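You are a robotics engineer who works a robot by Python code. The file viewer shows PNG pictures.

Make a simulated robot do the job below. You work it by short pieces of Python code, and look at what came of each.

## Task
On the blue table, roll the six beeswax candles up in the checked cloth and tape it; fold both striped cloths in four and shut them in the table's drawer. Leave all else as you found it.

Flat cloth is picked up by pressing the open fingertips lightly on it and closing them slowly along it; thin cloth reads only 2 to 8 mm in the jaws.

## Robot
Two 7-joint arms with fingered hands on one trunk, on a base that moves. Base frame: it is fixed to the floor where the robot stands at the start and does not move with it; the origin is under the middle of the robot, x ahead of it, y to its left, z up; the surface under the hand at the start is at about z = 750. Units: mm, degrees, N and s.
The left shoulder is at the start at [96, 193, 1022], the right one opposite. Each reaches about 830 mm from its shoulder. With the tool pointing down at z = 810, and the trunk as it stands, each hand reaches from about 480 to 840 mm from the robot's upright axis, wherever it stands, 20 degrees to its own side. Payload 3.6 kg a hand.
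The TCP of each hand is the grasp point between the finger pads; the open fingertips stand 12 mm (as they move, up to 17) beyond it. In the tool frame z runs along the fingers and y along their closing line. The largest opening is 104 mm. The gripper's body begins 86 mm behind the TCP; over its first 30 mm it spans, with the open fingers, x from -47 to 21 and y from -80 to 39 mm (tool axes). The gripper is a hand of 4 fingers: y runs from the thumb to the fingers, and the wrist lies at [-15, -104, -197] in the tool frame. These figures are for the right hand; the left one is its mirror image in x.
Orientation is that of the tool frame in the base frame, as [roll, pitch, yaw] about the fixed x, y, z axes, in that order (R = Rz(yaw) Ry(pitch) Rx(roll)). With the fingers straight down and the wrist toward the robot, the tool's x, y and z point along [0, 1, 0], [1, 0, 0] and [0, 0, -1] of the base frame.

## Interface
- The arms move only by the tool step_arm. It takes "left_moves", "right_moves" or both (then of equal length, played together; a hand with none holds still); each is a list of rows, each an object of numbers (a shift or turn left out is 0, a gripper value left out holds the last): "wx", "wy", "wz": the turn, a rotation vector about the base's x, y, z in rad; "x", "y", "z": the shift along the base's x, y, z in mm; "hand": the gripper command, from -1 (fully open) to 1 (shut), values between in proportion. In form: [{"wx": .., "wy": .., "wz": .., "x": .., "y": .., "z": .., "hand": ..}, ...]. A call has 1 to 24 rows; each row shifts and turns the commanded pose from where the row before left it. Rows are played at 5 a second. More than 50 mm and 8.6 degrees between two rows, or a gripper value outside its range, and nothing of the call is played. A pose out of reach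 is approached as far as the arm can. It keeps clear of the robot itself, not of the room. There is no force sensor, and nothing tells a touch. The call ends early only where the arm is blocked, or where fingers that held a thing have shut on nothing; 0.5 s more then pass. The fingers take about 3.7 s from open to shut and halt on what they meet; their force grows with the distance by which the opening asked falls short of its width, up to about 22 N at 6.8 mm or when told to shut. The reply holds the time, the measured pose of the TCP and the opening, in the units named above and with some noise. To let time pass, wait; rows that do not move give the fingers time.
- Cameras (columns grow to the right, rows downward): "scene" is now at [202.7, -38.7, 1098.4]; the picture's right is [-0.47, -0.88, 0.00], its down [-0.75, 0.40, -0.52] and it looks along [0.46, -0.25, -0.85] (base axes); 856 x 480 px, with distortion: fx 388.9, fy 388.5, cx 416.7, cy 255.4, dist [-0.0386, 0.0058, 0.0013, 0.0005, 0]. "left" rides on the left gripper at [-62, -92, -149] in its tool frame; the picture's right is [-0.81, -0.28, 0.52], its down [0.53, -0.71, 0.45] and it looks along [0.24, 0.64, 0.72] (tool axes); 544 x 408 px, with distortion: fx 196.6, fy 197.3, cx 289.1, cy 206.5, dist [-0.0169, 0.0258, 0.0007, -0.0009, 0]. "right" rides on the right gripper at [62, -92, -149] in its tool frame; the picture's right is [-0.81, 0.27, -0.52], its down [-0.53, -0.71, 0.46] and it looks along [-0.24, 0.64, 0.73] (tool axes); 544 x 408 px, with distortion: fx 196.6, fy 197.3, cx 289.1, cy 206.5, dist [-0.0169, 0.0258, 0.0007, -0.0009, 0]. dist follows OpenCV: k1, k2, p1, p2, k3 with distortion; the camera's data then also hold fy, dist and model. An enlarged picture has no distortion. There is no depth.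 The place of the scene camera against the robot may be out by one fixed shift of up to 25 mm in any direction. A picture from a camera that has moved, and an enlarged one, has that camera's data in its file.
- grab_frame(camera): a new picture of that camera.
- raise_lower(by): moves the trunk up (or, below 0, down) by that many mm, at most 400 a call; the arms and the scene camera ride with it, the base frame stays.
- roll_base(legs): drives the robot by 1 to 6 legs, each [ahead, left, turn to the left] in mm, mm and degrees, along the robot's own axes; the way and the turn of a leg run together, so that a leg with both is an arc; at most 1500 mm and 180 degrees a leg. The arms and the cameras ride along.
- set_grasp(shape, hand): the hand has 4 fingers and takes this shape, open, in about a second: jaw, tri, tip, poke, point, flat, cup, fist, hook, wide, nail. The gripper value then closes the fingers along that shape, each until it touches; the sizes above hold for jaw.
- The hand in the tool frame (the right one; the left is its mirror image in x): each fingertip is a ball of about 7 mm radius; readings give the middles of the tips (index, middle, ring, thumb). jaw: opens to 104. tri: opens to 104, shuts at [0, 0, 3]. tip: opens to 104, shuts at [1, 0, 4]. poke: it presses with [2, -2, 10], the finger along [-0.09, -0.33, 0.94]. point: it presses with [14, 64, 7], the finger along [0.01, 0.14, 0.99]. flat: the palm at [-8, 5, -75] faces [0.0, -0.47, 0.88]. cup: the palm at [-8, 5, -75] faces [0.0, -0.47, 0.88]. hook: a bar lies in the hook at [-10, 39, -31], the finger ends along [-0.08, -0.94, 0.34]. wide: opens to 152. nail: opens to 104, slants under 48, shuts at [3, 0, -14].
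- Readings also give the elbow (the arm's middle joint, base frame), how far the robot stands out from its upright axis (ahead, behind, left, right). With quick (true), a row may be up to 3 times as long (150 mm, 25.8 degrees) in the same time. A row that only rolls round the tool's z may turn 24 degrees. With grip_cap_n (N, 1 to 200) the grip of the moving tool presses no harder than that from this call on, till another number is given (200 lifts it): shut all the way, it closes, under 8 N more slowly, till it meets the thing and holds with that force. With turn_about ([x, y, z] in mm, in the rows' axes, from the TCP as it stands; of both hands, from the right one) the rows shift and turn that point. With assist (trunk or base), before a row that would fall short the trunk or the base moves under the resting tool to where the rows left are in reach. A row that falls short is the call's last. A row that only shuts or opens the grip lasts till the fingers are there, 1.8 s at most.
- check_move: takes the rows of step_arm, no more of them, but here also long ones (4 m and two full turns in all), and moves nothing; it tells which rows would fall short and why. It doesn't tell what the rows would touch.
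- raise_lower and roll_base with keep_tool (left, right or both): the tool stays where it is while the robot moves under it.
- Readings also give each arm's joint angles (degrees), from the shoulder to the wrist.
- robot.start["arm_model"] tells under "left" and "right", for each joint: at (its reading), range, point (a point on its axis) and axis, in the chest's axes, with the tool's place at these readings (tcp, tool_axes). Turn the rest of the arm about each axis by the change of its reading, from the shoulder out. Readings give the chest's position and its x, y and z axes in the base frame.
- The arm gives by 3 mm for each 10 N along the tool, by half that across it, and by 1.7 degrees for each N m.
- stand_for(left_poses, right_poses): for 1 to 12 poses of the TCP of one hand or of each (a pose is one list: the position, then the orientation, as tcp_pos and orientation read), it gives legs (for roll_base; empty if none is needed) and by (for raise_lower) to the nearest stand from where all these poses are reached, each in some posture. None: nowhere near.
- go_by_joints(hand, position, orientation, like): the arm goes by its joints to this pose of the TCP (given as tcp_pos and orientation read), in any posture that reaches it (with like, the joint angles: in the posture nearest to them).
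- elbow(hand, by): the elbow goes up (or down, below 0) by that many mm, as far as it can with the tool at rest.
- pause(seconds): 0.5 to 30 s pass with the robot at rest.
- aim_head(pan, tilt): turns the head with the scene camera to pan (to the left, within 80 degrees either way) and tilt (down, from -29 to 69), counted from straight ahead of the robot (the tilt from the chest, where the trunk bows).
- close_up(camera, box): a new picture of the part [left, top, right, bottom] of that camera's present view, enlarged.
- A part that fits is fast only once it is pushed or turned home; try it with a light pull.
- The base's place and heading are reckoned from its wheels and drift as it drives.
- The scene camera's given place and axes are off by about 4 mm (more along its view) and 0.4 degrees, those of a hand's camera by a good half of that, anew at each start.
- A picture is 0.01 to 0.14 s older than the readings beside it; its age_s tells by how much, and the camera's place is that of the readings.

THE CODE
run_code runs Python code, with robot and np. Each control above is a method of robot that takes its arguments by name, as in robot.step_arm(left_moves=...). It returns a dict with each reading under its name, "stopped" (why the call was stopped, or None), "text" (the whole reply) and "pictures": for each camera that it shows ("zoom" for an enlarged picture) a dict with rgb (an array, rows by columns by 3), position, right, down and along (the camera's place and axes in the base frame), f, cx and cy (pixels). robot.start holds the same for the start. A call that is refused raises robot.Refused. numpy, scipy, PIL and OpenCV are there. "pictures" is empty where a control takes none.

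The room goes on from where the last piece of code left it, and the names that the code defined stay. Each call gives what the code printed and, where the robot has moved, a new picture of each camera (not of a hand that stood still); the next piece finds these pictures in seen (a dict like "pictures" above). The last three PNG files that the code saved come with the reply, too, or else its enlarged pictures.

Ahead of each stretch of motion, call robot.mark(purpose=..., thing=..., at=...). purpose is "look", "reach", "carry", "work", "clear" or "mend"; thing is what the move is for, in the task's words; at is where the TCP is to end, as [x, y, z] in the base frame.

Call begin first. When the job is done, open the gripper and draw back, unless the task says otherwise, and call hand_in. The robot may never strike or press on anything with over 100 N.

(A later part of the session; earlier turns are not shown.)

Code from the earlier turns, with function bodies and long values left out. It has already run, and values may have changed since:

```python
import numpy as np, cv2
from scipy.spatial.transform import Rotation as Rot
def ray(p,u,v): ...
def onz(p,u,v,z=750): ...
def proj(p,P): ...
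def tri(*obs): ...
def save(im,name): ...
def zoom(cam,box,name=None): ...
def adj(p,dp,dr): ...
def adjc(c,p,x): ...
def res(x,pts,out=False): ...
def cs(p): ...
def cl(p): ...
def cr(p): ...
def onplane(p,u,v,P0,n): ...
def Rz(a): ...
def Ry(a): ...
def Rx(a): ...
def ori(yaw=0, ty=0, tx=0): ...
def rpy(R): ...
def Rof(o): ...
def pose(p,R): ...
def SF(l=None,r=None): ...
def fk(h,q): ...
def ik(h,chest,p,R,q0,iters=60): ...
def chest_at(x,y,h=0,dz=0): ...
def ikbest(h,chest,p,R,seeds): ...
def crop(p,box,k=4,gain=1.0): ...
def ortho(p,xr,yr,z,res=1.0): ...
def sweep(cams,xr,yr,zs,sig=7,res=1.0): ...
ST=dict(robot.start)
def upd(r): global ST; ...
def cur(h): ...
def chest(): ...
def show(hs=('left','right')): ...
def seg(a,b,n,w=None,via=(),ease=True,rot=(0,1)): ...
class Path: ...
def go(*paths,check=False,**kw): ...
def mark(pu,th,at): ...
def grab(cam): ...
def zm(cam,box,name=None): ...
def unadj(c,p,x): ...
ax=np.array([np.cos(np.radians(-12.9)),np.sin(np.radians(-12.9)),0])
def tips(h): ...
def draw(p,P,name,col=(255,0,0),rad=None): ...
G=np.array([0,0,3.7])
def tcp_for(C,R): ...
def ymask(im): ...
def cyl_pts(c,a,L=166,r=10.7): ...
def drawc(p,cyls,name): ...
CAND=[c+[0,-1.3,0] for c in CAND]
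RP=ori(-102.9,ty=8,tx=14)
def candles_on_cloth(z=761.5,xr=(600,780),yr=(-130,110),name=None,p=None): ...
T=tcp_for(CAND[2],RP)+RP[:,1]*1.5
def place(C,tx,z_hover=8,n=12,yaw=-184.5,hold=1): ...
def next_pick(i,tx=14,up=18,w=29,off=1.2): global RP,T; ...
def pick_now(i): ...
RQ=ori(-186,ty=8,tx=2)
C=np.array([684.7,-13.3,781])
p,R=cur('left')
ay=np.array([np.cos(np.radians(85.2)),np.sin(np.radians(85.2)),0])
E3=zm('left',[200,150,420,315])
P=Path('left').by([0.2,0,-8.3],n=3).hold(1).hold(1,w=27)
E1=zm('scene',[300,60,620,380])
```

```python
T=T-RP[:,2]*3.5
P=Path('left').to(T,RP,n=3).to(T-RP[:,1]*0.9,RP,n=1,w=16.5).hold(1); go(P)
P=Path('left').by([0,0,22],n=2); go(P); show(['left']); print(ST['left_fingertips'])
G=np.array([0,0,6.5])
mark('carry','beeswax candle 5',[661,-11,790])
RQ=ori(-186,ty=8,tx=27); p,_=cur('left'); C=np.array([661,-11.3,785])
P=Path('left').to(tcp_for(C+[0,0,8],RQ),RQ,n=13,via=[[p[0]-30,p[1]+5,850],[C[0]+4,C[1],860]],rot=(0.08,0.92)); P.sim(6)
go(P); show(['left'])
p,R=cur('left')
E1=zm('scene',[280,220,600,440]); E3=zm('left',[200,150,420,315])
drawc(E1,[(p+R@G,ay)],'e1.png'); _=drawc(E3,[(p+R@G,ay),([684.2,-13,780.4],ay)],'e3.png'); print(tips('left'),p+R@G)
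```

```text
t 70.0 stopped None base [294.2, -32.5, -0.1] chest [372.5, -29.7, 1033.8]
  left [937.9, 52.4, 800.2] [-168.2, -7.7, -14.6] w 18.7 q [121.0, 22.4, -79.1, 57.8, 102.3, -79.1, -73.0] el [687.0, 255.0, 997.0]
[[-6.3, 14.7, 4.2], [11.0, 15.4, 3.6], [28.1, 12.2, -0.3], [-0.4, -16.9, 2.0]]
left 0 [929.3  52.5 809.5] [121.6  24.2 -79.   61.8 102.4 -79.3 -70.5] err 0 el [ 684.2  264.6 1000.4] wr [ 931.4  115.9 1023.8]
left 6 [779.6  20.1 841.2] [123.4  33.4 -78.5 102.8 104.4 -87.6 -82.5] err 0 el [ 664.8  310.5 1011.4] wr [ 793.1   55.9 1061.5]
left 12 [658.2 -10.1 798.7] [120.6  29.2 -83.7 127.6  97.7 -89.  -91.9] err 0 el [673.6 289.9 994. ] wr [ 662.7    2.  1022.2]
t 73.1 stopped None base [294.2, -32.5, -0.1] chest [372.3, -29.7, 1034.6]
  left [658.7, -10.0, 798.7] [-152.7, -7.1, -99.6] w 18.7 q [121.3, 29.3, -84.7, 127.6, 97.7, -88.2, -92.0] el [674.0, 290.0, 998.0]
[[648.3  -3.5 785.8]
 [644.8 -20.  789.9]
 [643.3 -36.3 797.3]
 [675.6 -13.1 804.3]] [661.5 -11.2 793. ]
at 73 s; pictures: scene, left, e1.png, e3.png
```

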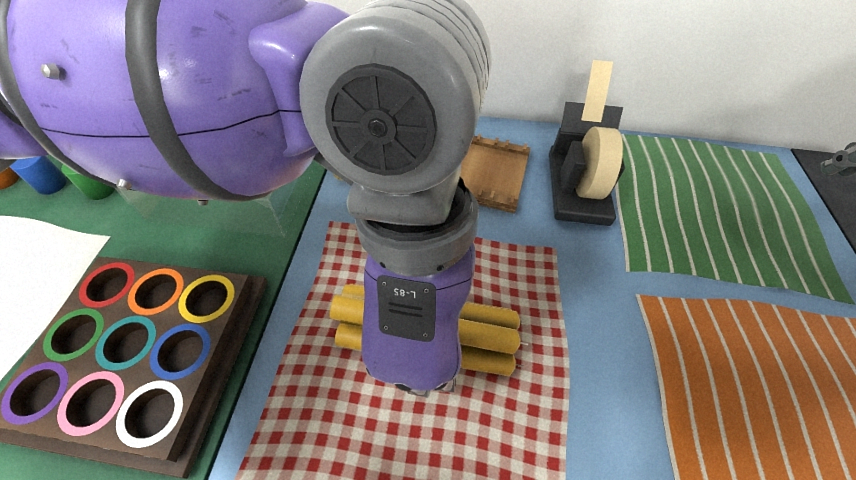

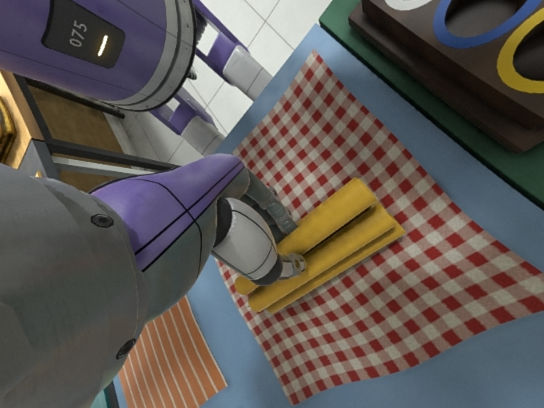

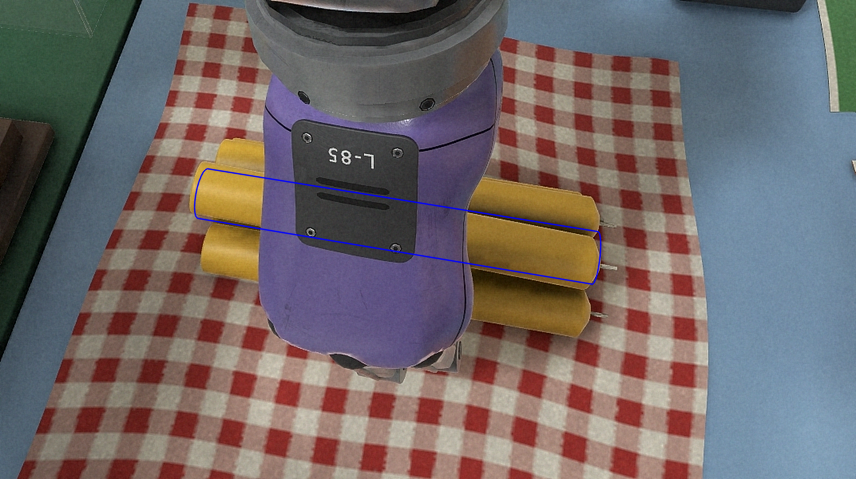

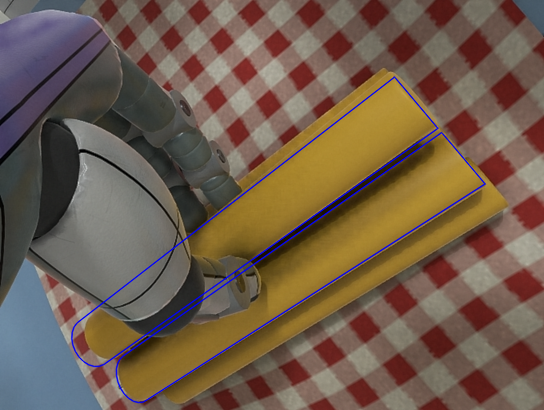

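```python
F1=zm('scene',[315,275,385,360],'f1.png'); F2=zm('scene',[480,300,550,385],'f2.png')
print(tri((E1,195,188),(E3,418,98)), tri((E1,593,262),(E3,106,335)))
print(p+R@G+83*ay,p+R@G-83*ay)
```

```text
(array([668.3,  73.4, 797.9]), [0.6, 0.6]) (array([655.6, -94.7, 783.9]), [1.0, 1.0])
[668.5  71.5 793. ] [654.6 -93.9 793. ]
at 73 s; pictures: f1.png, f2.png
```

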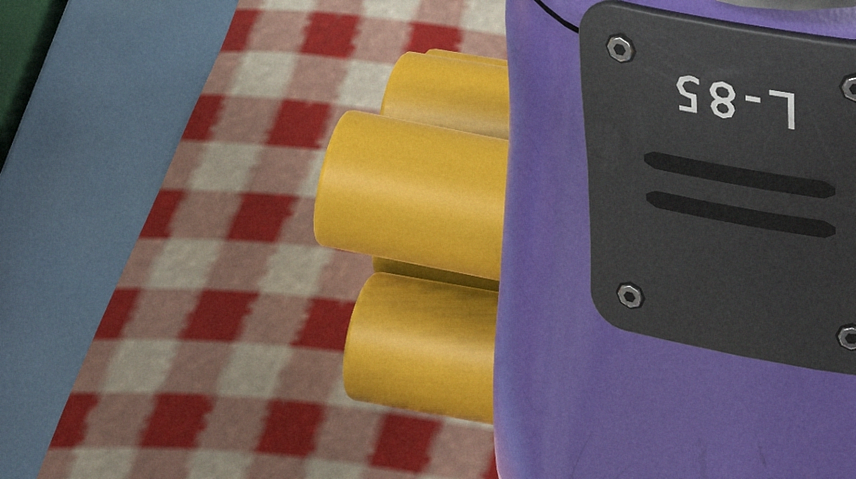

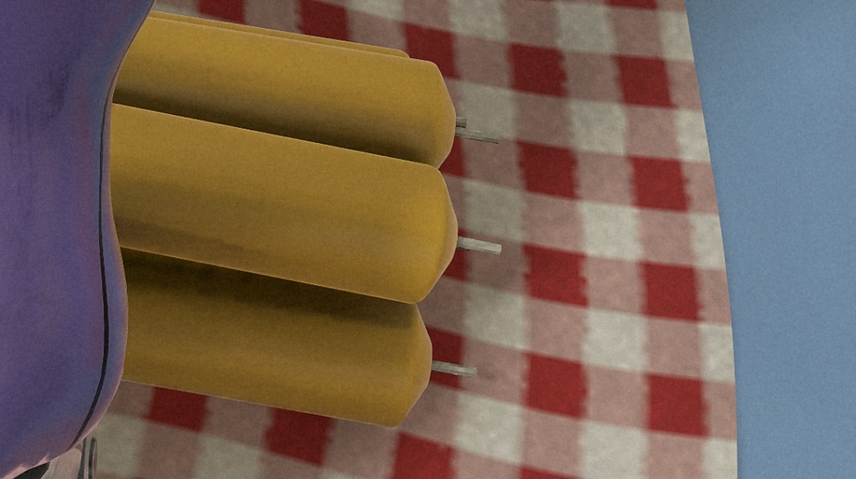

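```python
p,R=cur('left'); Cn=np.array([662,-10.7,791]); g=R.T@(Cn-p)
ex=np.array([ay[1],-ay[0],0])
R2=Rot.from_rotvec(np.radians(3.5)*ay).as_matrix()@Rot.from_rotvec(np.radians(-4.8)*ex).as_matrix()@R
C2=np.array([661.7,-10.7,785.2]); p2_=C2-R2@g
print(p2_+np.array(ST['left_fingertips'])@R2.T)
P=Path('left').to(p2_,R2,n=4,rot=(0,0.6)).hold(1).hold(1,w=25); go(P); show(['left'])
E1=zm('scene',[280,220,600,440],'e1.png')
```

```text
[[647.6  -3.9 780.4]
 [644.5 -20.1 786. ]
 [643.6 -35.7 794.7]
 [676.2 -12.  797.7]]
t 75.2 stopped None base [294.2, -32.5, -0.1] chest [372.2, -29.7, 1034.7]
  left [659.0, -9.5, 793.3] [-155.7, -12.2, -99.0] w 23.4 q [118.3, 32.9, -83.0, 126.5, 99.7, -85.5, -97.2] el [664.0, 308.0, 985.0]
at 76 s; pictures: scene, left, e1.png
```

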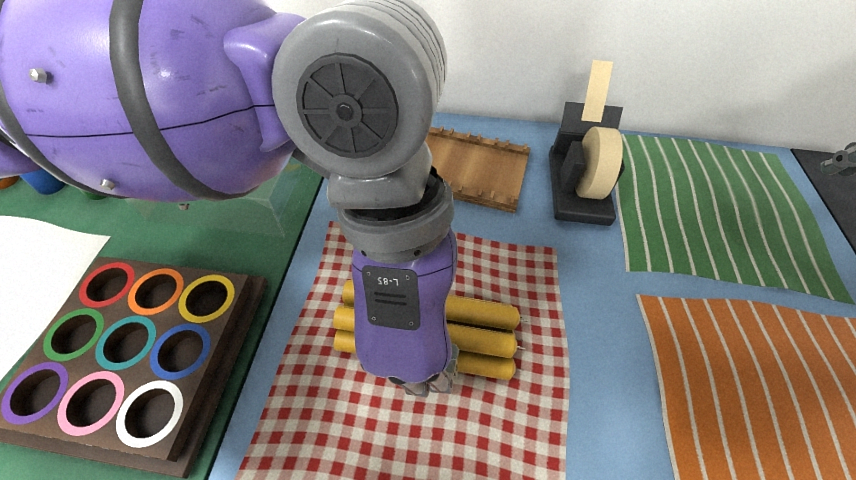

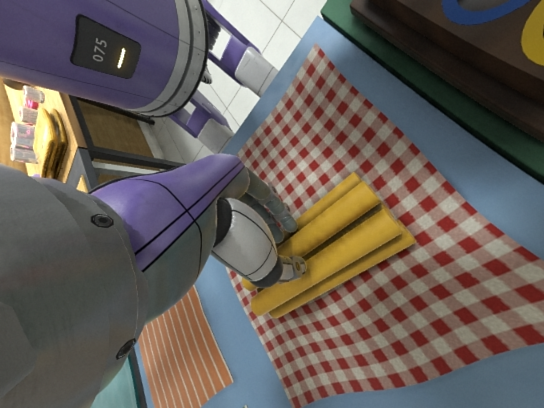

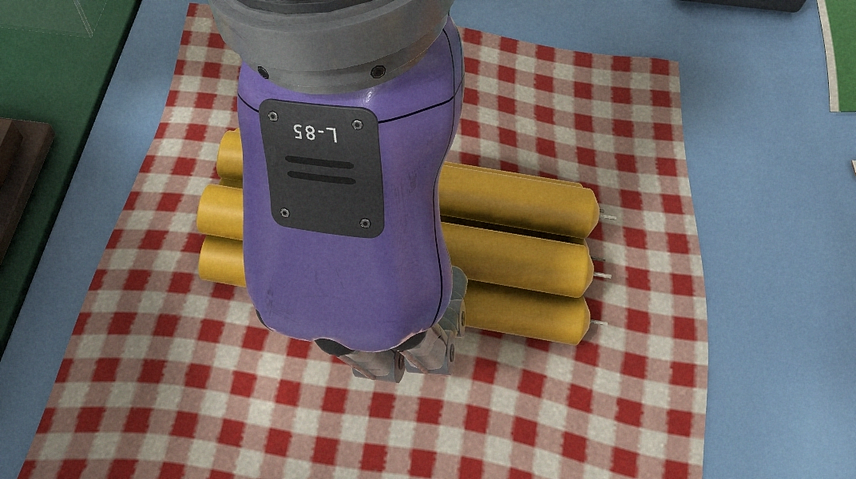

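```python
G=np.array([0,0,3.4])
mark('reach','beeswax candle 6',CAND[5])
RP=ori(-102.9,ty=8,tx=3); T=tcp_for(CAND[5],RP); p,R=cur('left')
P=Path('left').by([-5,0,15],n=2,ease=False).to(T+[0,0,25],RP,n=13,w=31,via=[[p[0]-10,p[1],865],[T[0]-30,T[1],845]],rot=(0.05,0.95)); P.sim(14)
go(P); show(['left'])
candles_on_cloth(name='o1.png')
E1=zm('scene',[300,60,620,380]); _=drawc(E1,[(c,ax) for c in CAND[5:]],'e1.png')
```

```text
left 0 [656.5  -9.5 800.8] [119.1  32.8 -82.3 127.  100.8 -85.9 -96.5] err 0 el [664.2 307.7 989.5] wr [ 675.3   20.2 1021.6]
left 14 [947.5  92.6 799.7] [119.5  25.8 -77.2  49.8 111.4 -80.6 -84.6] err 0 el [680.1 272.9 992.2] wr [ 956.3  187.  1002.2]
t 79.6 stopped None base [294.2, -32.5, -0.1] chest [372.6, -29.8, 1033.7]
  left [947.4, 93.0, 798.7] [-177.1, -7.6, -13.2] w 32.0 q [119.3, 25.6, -76.4, 49.4, 110.9, -81.3, -84.4] el [681.0, 272.0, 990.0]
blob [759.1 -20.7] yaw 84.6 len 172 wid 25.0
blob [678.3 -13.7] yaw 85.1 len 175 wid 90.3
at 80 s; pictures: scene, left, o1.png, e1.png
```

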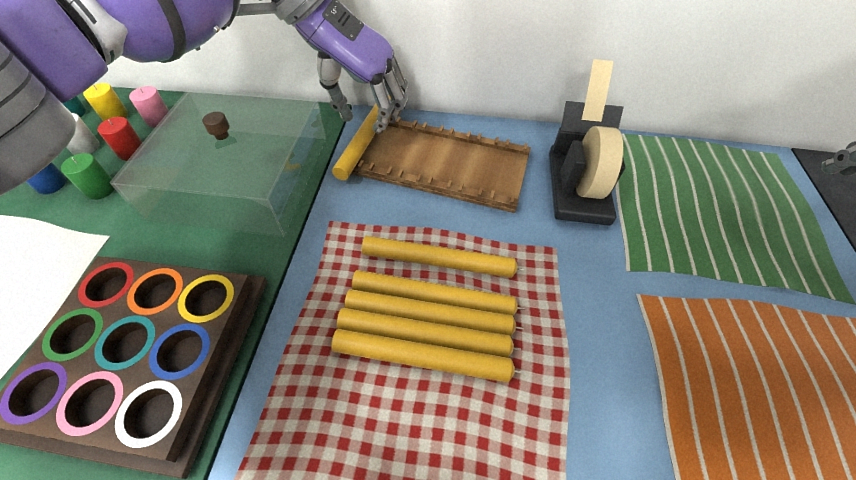

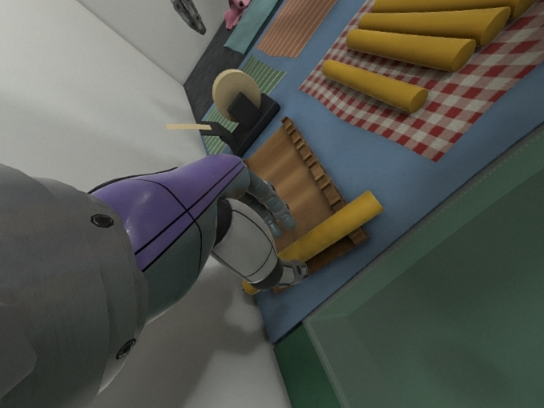

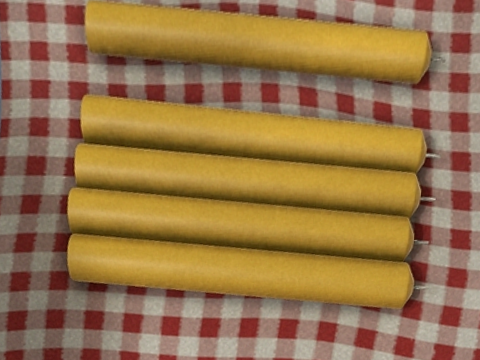

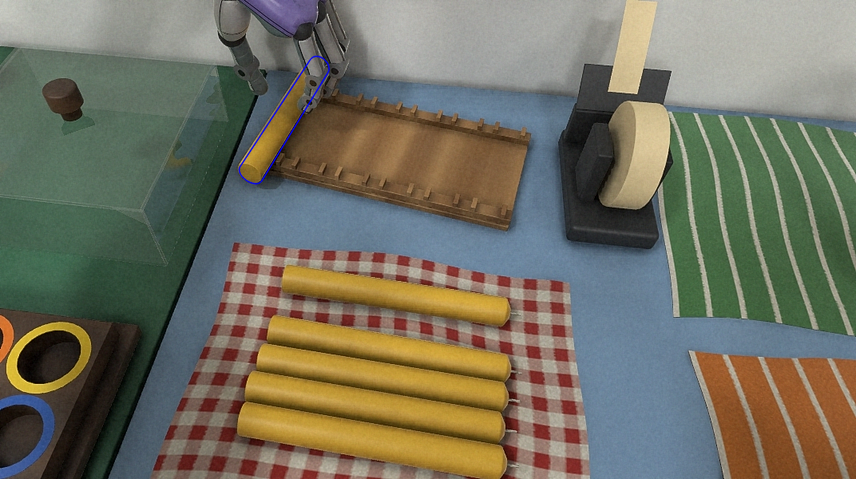

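```python
Q1=zm('scene',[310,220,540,400])
im=ortho(Q1,(610,790),(-130,110),761.8,0.3); save(im,'o1.png')
def profile(p,y0,z,xr=(610,790)):
    im=ortho(p,xr,(y0-4,y0+4),z,0.25).astype(float).mean(1); return np.arange(xr[1],xr[0],-0.25),im
for y0 in (55,-10,-80):
    xs,pr=profile(Q1,y0,761.8); m=(pr[:,2]<0.45*pr[:,1])&(pr[:,1]>0.55*pr[:,0])
    ed=xs[1:][m[1:]!=m[:-1]]; g=np.gradient(cv2.GaussianBlur(pr[:,0:1],(0,0),2)[:,0])
    pk=[xs[i] for i in range(3,len(g)-3) if g[i]==g[max(0,i-30):i+30].max() and g[i]>2]
    print(y0,ed,np.array(pk))
P=Path('left').to(T,RP,n=3).hold(1,w=17); go(P)
P=Path('left').by([0,0,22],n=2); go(P); show(['left']); print(ST['left_fingertips'])
```

```text
55 [778.2 768.8 763.  753.5 730.8 721.5 716.  697.  691.5 674.8 669.8 651.5 647.2 638.8] [786.5 747.5 731.5 707.  684.8 661.5 633.8 614.8]
-10 [772.  761.  758.  747.2 724.  713.2 709.2 689.8 686.5 667.  665.5 633. ] [788.5 773.2 744.8 725.  701.2 679.  656.  630.8 611.2]
-80 [765.5 753.5 750.  740.5 716.8 627. ] [787.5 777.  766.5 738.  717.5 695.  672.8 650.  624.2]
t 82.7 stopped None base [294.2, -32.5, -0.1] chest [372.5, -29.7, 1034.2]
  left [947.8, 92.2, 797.5] [-177.3, -8.5, -13.2] w 19.5 q [119.5, 26.3, -77.8, 50.6, 112.0, -79.7, -84.8] el [679.0, 276.0, 991.0]
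[[-6.1, 15.9, 4.1], [12.0, 15.7, 3.4], [27.5, 13.4, 1.5], [-0.6, -17.4, 2.7]]
at 83 s; pictures: scene, left, o1.png
```

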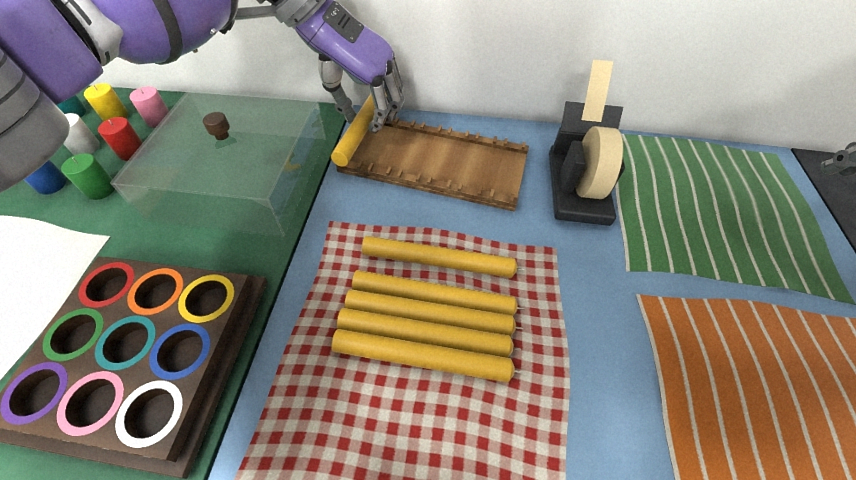

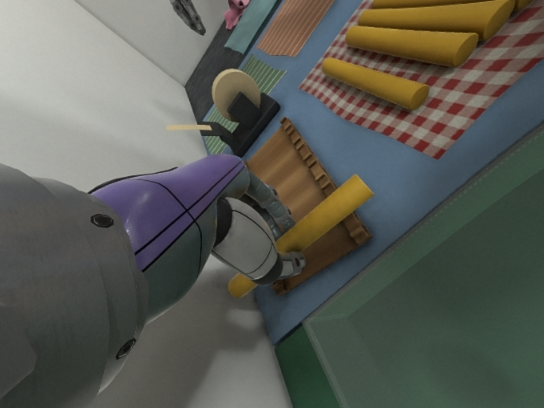

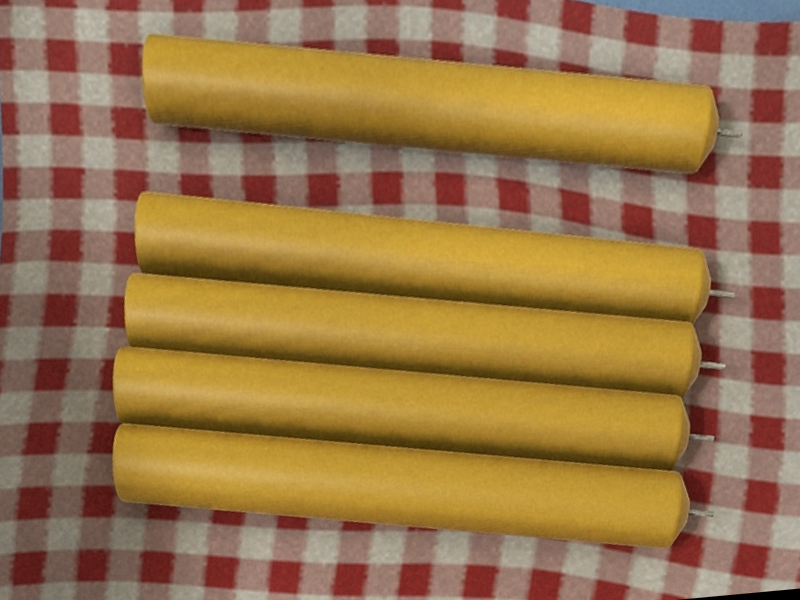

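```python
mark('carry','beeswax candle 6',[656,-10,785])
G=np.array([0,0,3.0])
RQ=ori(-186,ty=8,tx=2); p,_=cur('left'); C=np.array([655.9,-10,781])
P=Path('left').to(tcp_for(C+[0,0,8],RQ),RQ,n=13,via=[[p[0]-30,p[1]-5,840],[C[0]+4,C[1],850]],rot=(0.08,0.92)); go(P); show(['left'])
p,R=cur('left')
E1=zm('scene',[280,220,600,440]); E3=zm('left',[200,150,420,315])
drawc(E1,[(p+R@G,ay)],'e1.png'); _=drawc(E3,[(p+R@G,ay),([711.7,-14,761.8],ay)],'e3.png'); print(p+R@G,tips('left'))
```

```text
t 85.8 stopped None base [294.2, -32.5, -0.1] chest [372.5, -29.8, 1033.8]
  left [655.1, -9.6, 791.9] [-177.6, -8.1, -96.5] w 19.5 q [114.6, 25.5, -80.9, 107.5, 116.2, -98.1, -103.7] el [677.0, 271.0, 964.0]
[655.2 -10.  788.9] [[640.5  -3.2 786.4]
 [637.7 -19.5 789.2]
 [638.2 -34.2 795.1]
 [672.5 -11.3 789.9]]
at 86 s; pictures: scene, left, e1.png, e3.png
```

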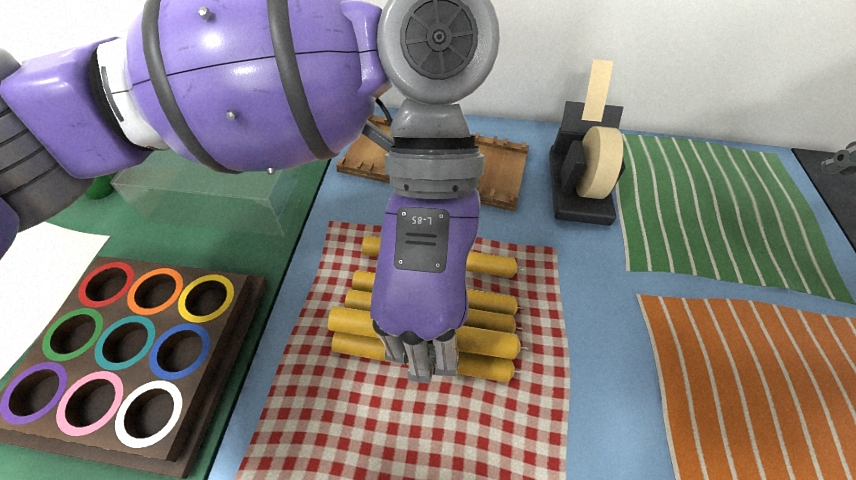

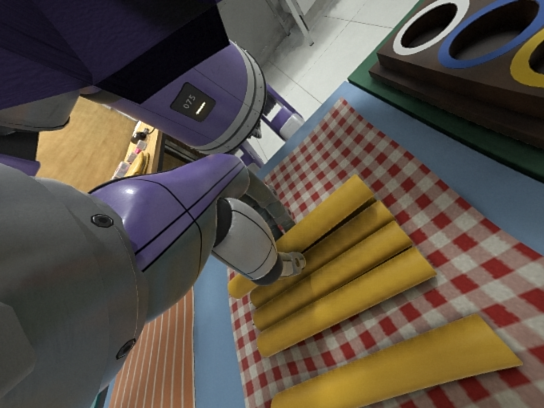

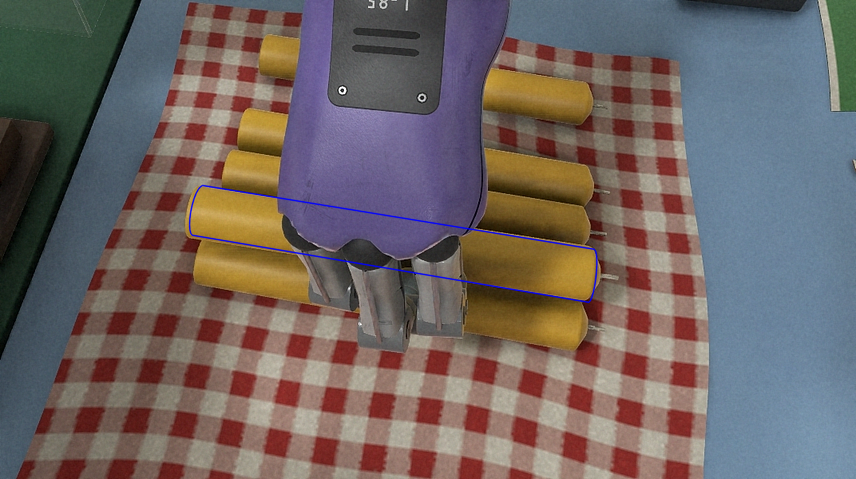

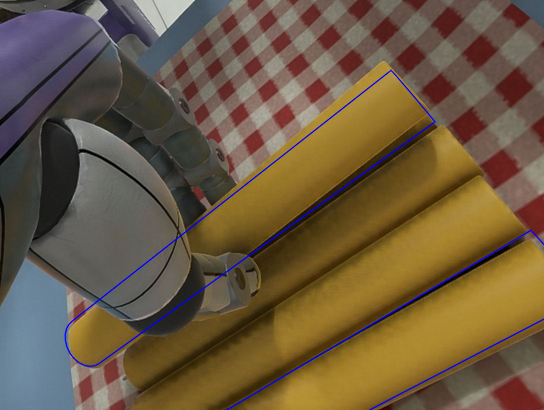

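```python
RQ=ori(-186.3,ty=8,tx=-2.5)
P=Path('left').to(tcp_for([656,-10.5,781.3],RQ),RQ,n=3).hold(1).hold(1,w=28); go(P); show(['left']); print(tips('left'))
mark('clear','beeswax candle 6',[690,170,860])
RL=ori(-150,ty=8)
P=Path('left').by([0,0,18],n=2,ease=False).to([720,150,860],RL,n=7,via=[[660,0,850]],w=32); P.sim(8)
go(P); show()
Q1=zm('scene',[310,220,540,400])
save(ortho(Q1,(610,790),(-130,110),761.8,0.3),'o1.png')
```

```text
t 87.9 stopped None base [294.2, -32.5, -0.1] chest [372.5, -29.7, 1033.8]
  left [656.3, -9.9, 784.2] [177.3, -7.9, -95.8] w 27.3 q [113.0, 24.0, -81.4, 102.4, 118.7, -100.3, -105.9] el [678.0, 263.0, 955.0]
[[636.2  -2.2 780.2]
 [634.5 -19.3 782.5]
 [632.5 -34.6 789.2]
 [677.  -12.5 780.4]]
left 0 [656.3  -9.9 793.2] [ 113.8   24.   -80.8  102.7  119.8 -100.8 -105.2] err 0 el [678.7 263.3 959.5] wr [770.4 -10.  985.5]
left 8 [720. 150. 860.] [ 118.4   54.6  -72.3  102.9  126.1 -100.5  -97.7] err 0 el [ 591.   401.1 1000.7] wr [ 803.9  213.3 1057.5]
t 90.3 stopped None base [294.2, -32.5, -0.1] chest [372.5, -29.8, 1033.9]
  left [720.2, 150.3, 859.7] [180.0, -7.9, -60.1] w 32.0 q [118.3, 54.5, -72.3, 102.8, 125.9, -100.6, -97.8] el [592.0, 401.0, 1001.0]
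  right [754.0, -383.3, 881.9] [180.0, 0.0, 90.0] w 103.7 q [24.4, 83.2, 28.6, 127.1, 73.5, -76.1, 34.8] el [408.0, -534.0, 994.0]
at 90 s; pictures: scene, left, o1.png
```

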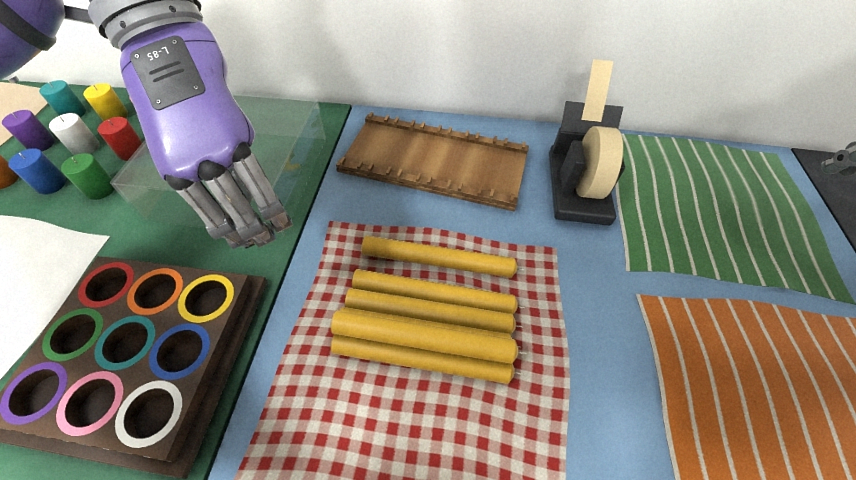

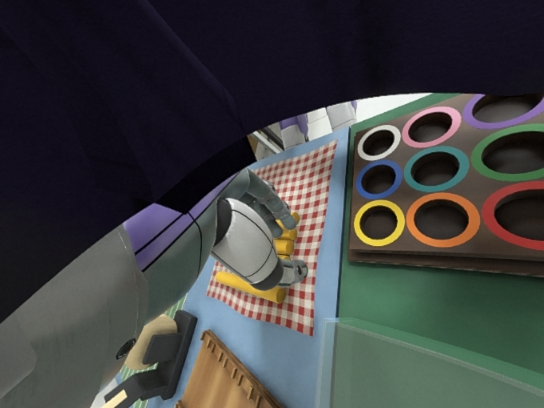

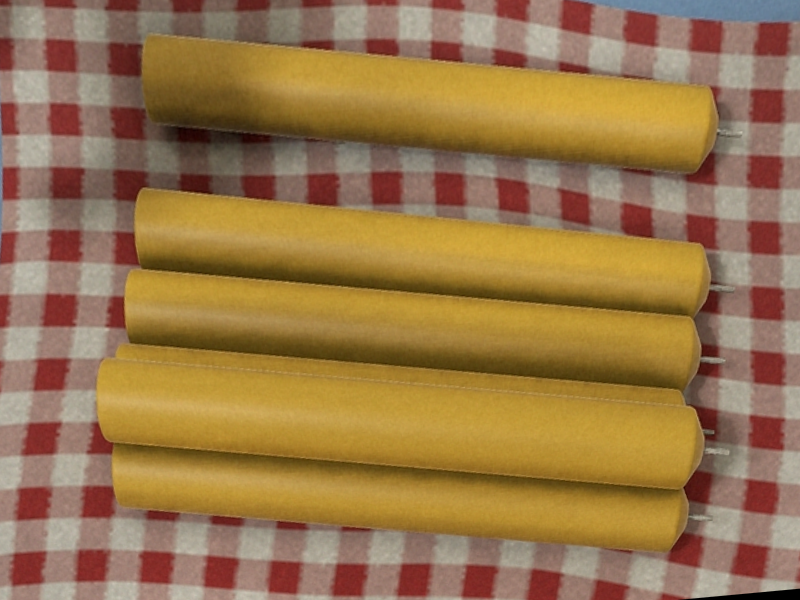

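```python
GH=np.array([0,0,10.0])
CA=np.array([758.7,-20,761.8])
RA=ori(-5.3,ty=3,tx=12)
mark('reach','loose beeswax candle',CA)
P=Path('right').to(CA-RA@GH+[0,0,22],RA,n=15,w=29,via=[[756,-120,880]],rot=(0,0.8)); P.sim(7)
RE=ori(-5,ty=3,tx=28)
P2=Path('right',P.a).to(np.array([679.5,-12,782.5])-RE@GH,RE,n=6); 
q=ik('right',chest(),*P.a,ST['right_joint angles'])[0]
print(ik('right',chest(),*P2.a,q))
go(P,check=True)
```

```text
right 0 [ 754.1 -370.3  881.8] [ 24.3  87.4  26.4 128.   74.5 -73.9  39.1] err 0 el [ 413.7 -534.7 1015. ] wr [ 652.8 -385.5 1080.6]
right 7 [ 756.4 -178.   862.7] [ -0.5 136.9  39.8 132.5  79.9 -54.   89.4] err 0 el [ 552.  -422.  1199.7] wr [ 678.8 -195.5 1071.8]
right 11 [759.  -65.4 823.9] [-50.4 145.   90.  123.9  67.6 -88.7  95.7] err 3 el [ 660.5 -377.5 1035.3] wr [ 694.9  -90.1 1037.1]
right 12 [759.7 -45.8 812.4] [-54.6 145.   92.4 123.   65.4 -90.1  97.2] err 24 el [ 660.7 -377.5 1016.5] wr [ 700.1  -90.9 1026.3]
right 13 [760.3 -30.8 801.8] [-56.6 145.   92.4 122.5  63.7 -89.3  98.4] err 38 el [ 660.4 -377.5 1007. ] wr [ 702.5  -91.2 1015.3]
right 14 [760.7 -20.7 793.6] [-58.1 145.   92.4 122.1  62.4 -88.8  99.1] err 48 el [ 659.9 -377.5  999.6] wr [ 704.1  -91.5 1006.6]
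(array([-47.7, 145. ,  82. , 124.5,  81.9, -80.3, 105.4]), np.float64(54.80734470298569), array([[ 388.5, -154.4, 1021.9],
       [ 388.5, -222.4, 1021.9],
       [ 464.9, -276.1, 1029.2],
       [ 659.8, -377.7, 1043.7],
       [ 690.4, -286.6, 1033.7],
       [ 693.5,  -92.1, 1011.4],
       [ 702.1,  -89.1,  957.1]]))
every row is in reach
right fingertips at the last pose, as now bent (base frame): [[817.0, -20.0, 779.0], [816.0, -37.0, 777.0], [815.0, -54.0, 780.0], [703.0, -15.0, 804.0]]
at 90 s; pictures: scene
```

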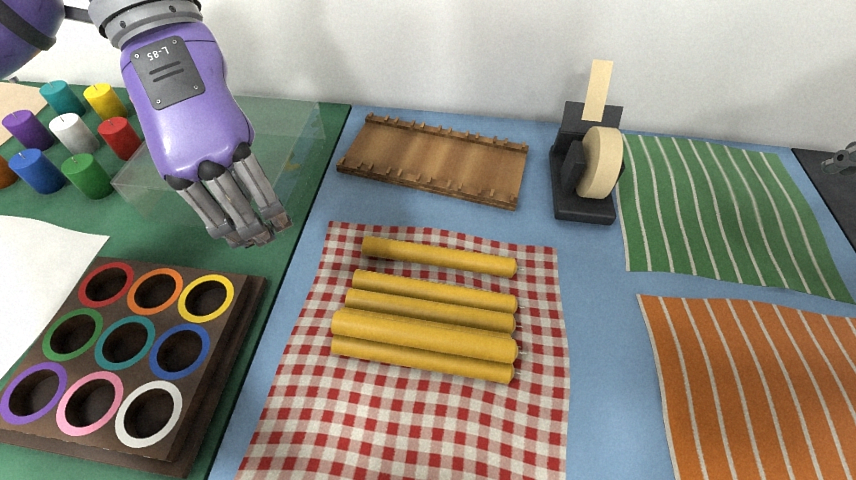

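```python
def chk(*paths):
    rows={}
    for P in paths:
        pts_=P.pts; k=max(1,int(np.ceil(len(pts_)/24))); sel=pts_[k-1::k]
        if len(pts_)%k: sel=sel[:23]+[pts_[-1]]
        out=[];p0,R0=P.start
        for p,R,w in sel:
            d=p-p0; rv=Rot.from_matrix(R@R0.T).as_rotvec()
            out.append(dict(x=float(d[0]),y=float(d[1]),z=float(d[2]),wx=float(rv[0]),wy=float(rv[1]),wz=float(rv[2]))); p0,R0=p,R
        rows[P.h+'_moves']=out
    n=max(len(v) for v in rows.values())
    for v in rows.values(): v+= [dict(x=0.0)]*(n-len(v))
    t=robot.check_move(**rows)['text']; print(t); return t
import copy
PP=copy.deepcopy(P); PP.by([0,0,-22],n=1).by([0,0,40],n=1).to(np.array([679.5,-12,782.5])-RE@GH,RE,n=4)
t=chk(PP)
if 'every row is in reach' in t:
    go(P); show(); print(ST['right_fingertips'])
    E1=zm('scene',[280,180,640,440]); _=drawc(E1,[(CA,ay)],'e1.png')
    E3=zm('right',[120,150,340,315]); _=drawc(E3,[(CA,ay)],'e3.png')
```

```text
every row is in reach
right fingertips at the last pose, as now bent (base frame): [[734.0, -11.0, 762.0], [733.0, -28.0, 760.0], [733.0, -45.0, 763.0], [631.0, -8.0, 818.0]]
t 94.3 stopped None base [294.2, -32.5, -0.1] chest [372.2, -29.8, 1034.7]
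  left [720.1, 149.8, 860.0] [-179.9, -7.9, -60.2] w 32.0 q [118.3, 54.4, -72.4, 102.8, 125.9, -100.6, -97.8] el [592.0, 400.0, 1001.0]
  right [760.7, -20.9, 794.0] [-167.9, -2.7, 84.1] w 27.7 q [106.0, 22.5, -71.2, 118.0, 51.3, -106.2, 89.1] el [671.0, -316.0, 926.0]
[[6.3, 21.2, 3.8], [-11.4, 22.5, 4.4], [-26.9, 22.3, 0.3], [0.2, -23.4, 2.8]]
at 94 s; pictures: scene, right, e1.png, e3.png
```

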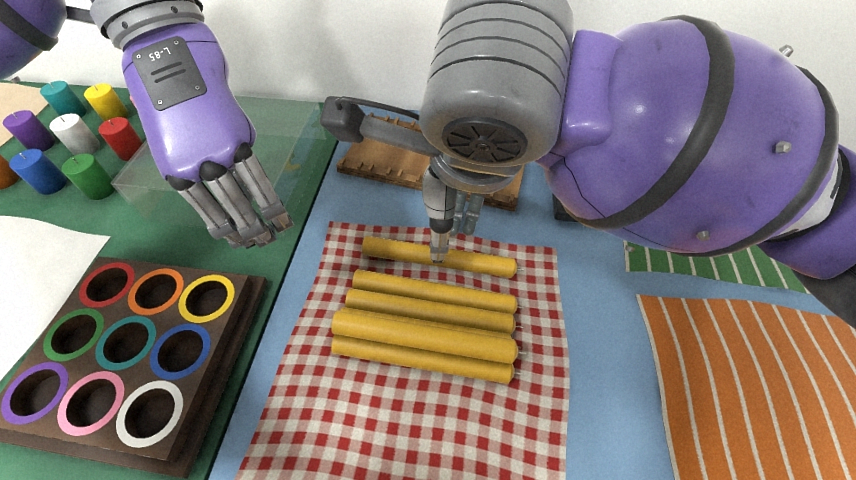

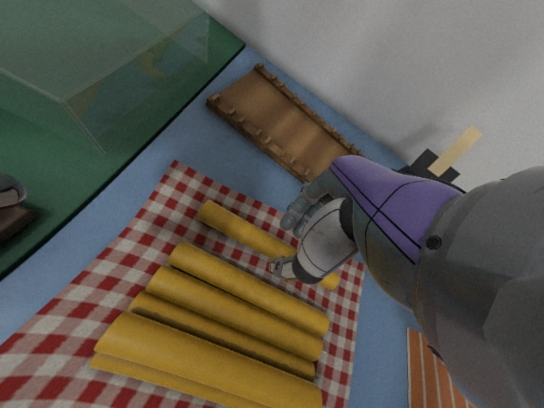

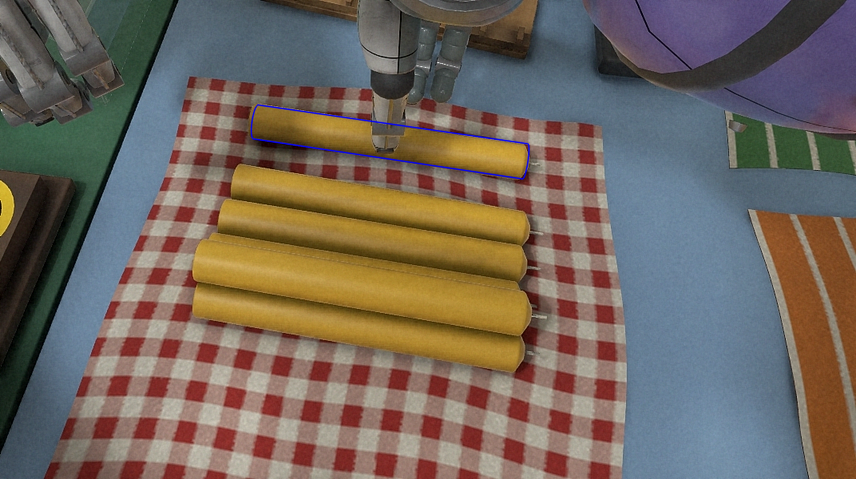

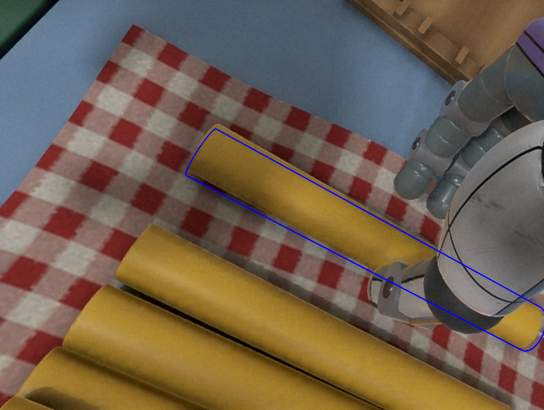

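```python
E2=zm('left',[200,205,330,320])
pile=[([643,-10,761.8],ay),([668.7,-10,761.8],ay),([690.7,-13,761.8],ay),([712.6,-16,761.8],ay),([655.9,-10.5,780.2],ay)]
_=drawc(E2,[(CA,ay),pile[3],pile[4]],'e2.png')
E3=zm('right',[70,180,350,400]); _=drawc(E3,[(CA,ay),pile[0],pile[3],pile[4]],'e3.png')
Q1=zm('scene',[310,220,540,400]); _=drawc(Q1,[(CA,ay),pile[0],pile[3],pile[4]],'e1.png')
```

```text
at 94 s; pictures: e2.png, e3.png, e1.png
```

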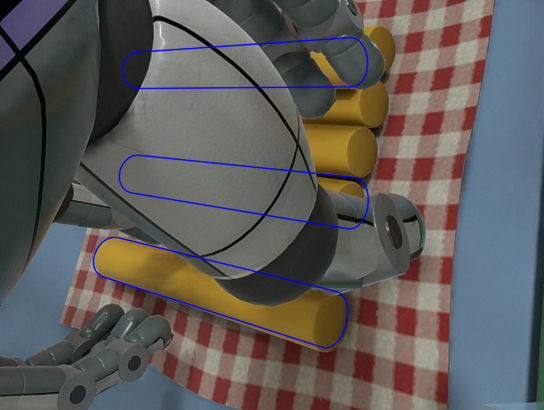

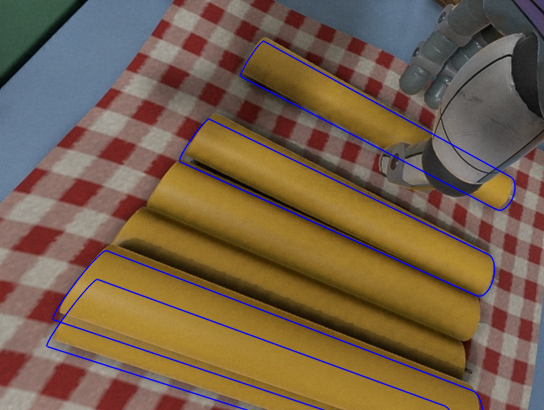

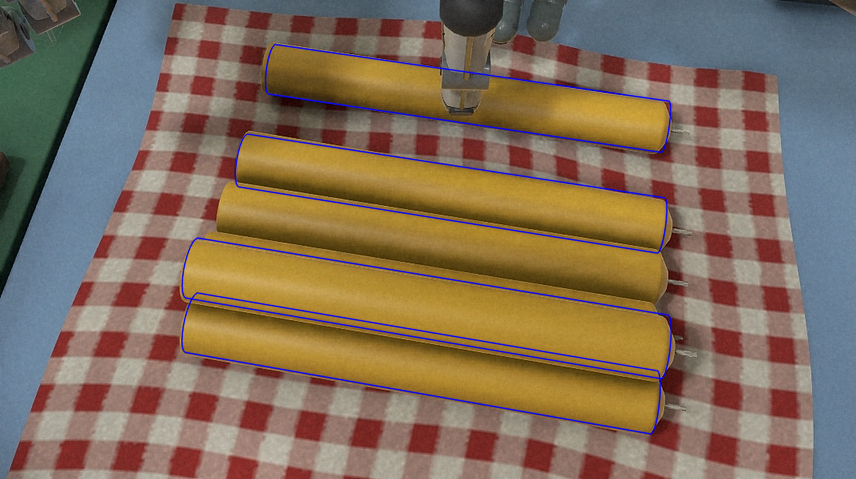

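```python
CA=np.array([759.2,-19,762.4])
P=Path('right').to(CA-RA@GH,RA,n=3).hold(1,w=16.5); go(P); show(['right']); print(ST['right_fingertips'])
mark('carry','loose beeswax candle',[675,-12,792])
P=Path('right').by([0,0,12],n=2); go(P); show(['right']); print(ST['right_fingertips'])
p,R=cur('right')
E1=zm('scene',[280,180,640,440]); _=drawc(E1,[(p+R@GH,ay)],'e1.png')
E3=zm('right',[120,150,380,345]); _=drawc(E3,[(p+R@GH,ay)],'e3.png')
```

```text
t 96.6 stopped None base [294.2, -32.5, -0.1] chest [372.2, -29.7, 1034.8]
  right [761.3, -19.4, 772.4] [-167.8, -3.3, 84.1] w 16.8 q [106.7, 23.8, -76.1, 117.6, 50.5, -101.3, 91.0] el [669.0, -322.0, 928.0]
[[5.7, 14.5, 2.9], [-10.5, 15.6, 3.8], [-27.7, 12.1, 0.7], [0.4, -14.7, 3.3]]
t 97.5 stopped None base [294.2, -32.5, -0.1] chest [372.3, -29.7, 1034.8]
  right [761.0, -19.6, 783.7] [-167.8, -3.3, 84.1] w 17.9 q [107.6, 23.6, -74.9, 117.9, 51.8, -102.6, 91.0] el [672.0, -321.0, 933.0]
[[6.0, 15.0, 4.2], [-11.2, 15.1, 3.1], [-28.2, 16.0, -1.0], [0.0, -16.0, 3.1]]
at 97 s; pictures: scene, right, e1.png, e3.png
```

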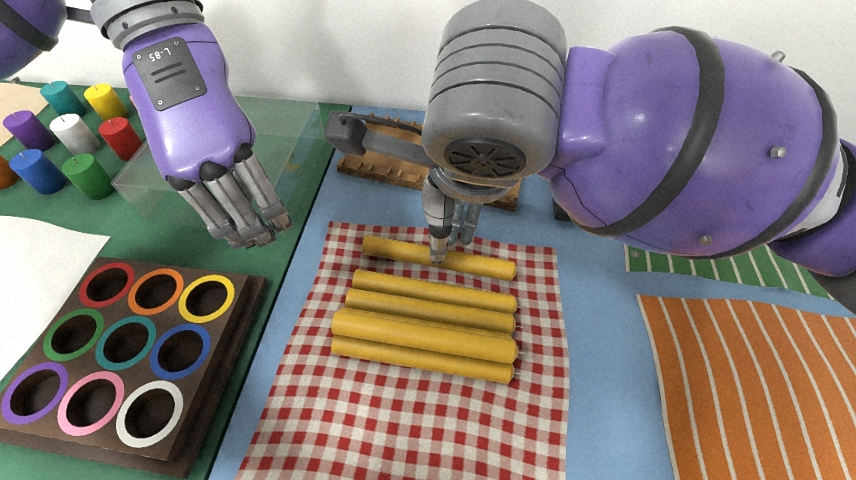

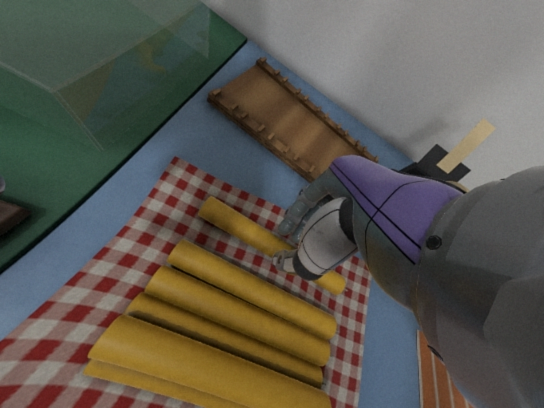

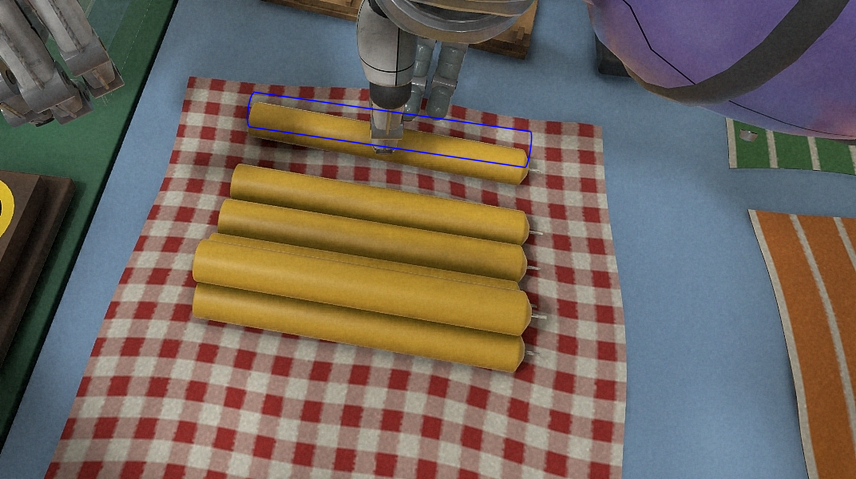

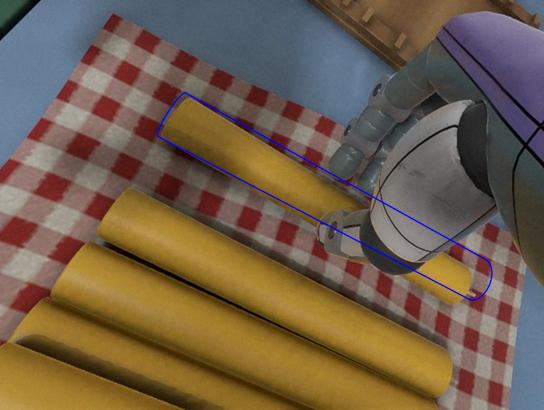

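```python
mark('mend','loose beeswax candle',[756,-19,768])
def rowedges(p,z=762.4,ys=(55,-80),xr=(610,790)):
    for y0 in ys:
        xs,pr=profile(p,y0,z,xr); m=(pr[:,2]<0.45*pr[:,1])&(pr[:,1]>0.55*pr[:,0])
        ed=xs[1:][m[1:]!=m[:-1]]; print(y0,ed)
Q1=zm('scene',[310,220,540,400]); save(ortho(Q1,(610,790),(-130,110),762.4,0.3),'o1.png'); rowedges(Q1)
```

```text
55 [778.  754.  731.5 722.2 716.8 708.  707.2 698.5 692.2 680.8 679.8 670.2 665.2 649.8 644.8 636.8]
-80 [761.2 749.5 745.5 736.5 718.  705.8 703.2 669.2 668.8 625.5]
at 97 s; pictures: o1.png
```

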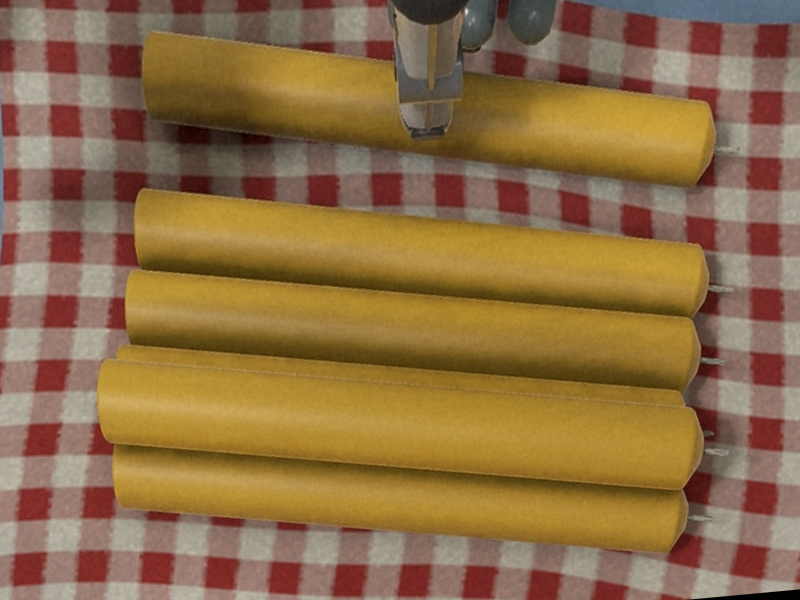

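```python
GH=np.array([0,0,5.0]); CA=np.array([757.2,-18,762.4]); RA=ori(-6.8,ty=3,tx=12)
P=Path('right').hold(1,w=29).to(CA-RA@GH,RA,n=3).hold(1,w=17); go(P); show(['right']); print(ST['right_fingertips'])
mark('carry','loose beeswax candle',[684,-12,795])
P=Path('right').by([0,0,16],n=2); go(P); show(['right']); print(ST['right_fingertips'])
p,R=cur('right'); a2=np.array([np.cos(np.radians(83.2)),np.sin(np.radians(83.2)),0])
E1=zm('scene',[280,180,640,440]); _=drawc(E1,[(p+R@GH,a2)],'e1.png')
E3=zm('right',[120,150,380,345]); _=drawc(E3,[(p+R@GH,a2)],'e3.png')
```

```text
t 100.2 stopped None base [294.2, -32.5, -0.1] chest [372.2, -29.8, 1034.8]
  right [758.5, -18.1, 768.1] [-168.4, -2.9, 82.7] w 18.7 q [106.0, 23.0, -76.6, 117.9, 49.0, -102.7, 93.0] el [670.0, -318.0, 924.0]
[[5.9, 15.4, 3.9], [-10.9, 16.1, 2.7], [-27.4, 13.8, 1.2], [1.0, -14.6, 1.9]]
t 101.1 stopped None base [294.2, -32.5, -0.1] chest [372.4, -29.7, 1034.4]
  right [758.4, -18.2, 784.2] [-168.4, -2.9, 82.6] w 18.7 q [109.4, 23.1, -77.0, 118.4, 52.3, -102.9, 94.3] el [675.0, -319.0, 940.0]
[[5.9, 15.4, 3.9], [-10.9, 16.1, 2.7], [-27.4, 13.8, 1.2], [0.6, -15.6, 3.6]]
at 101 s; pictures: scene, e1.png, e3.png
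```

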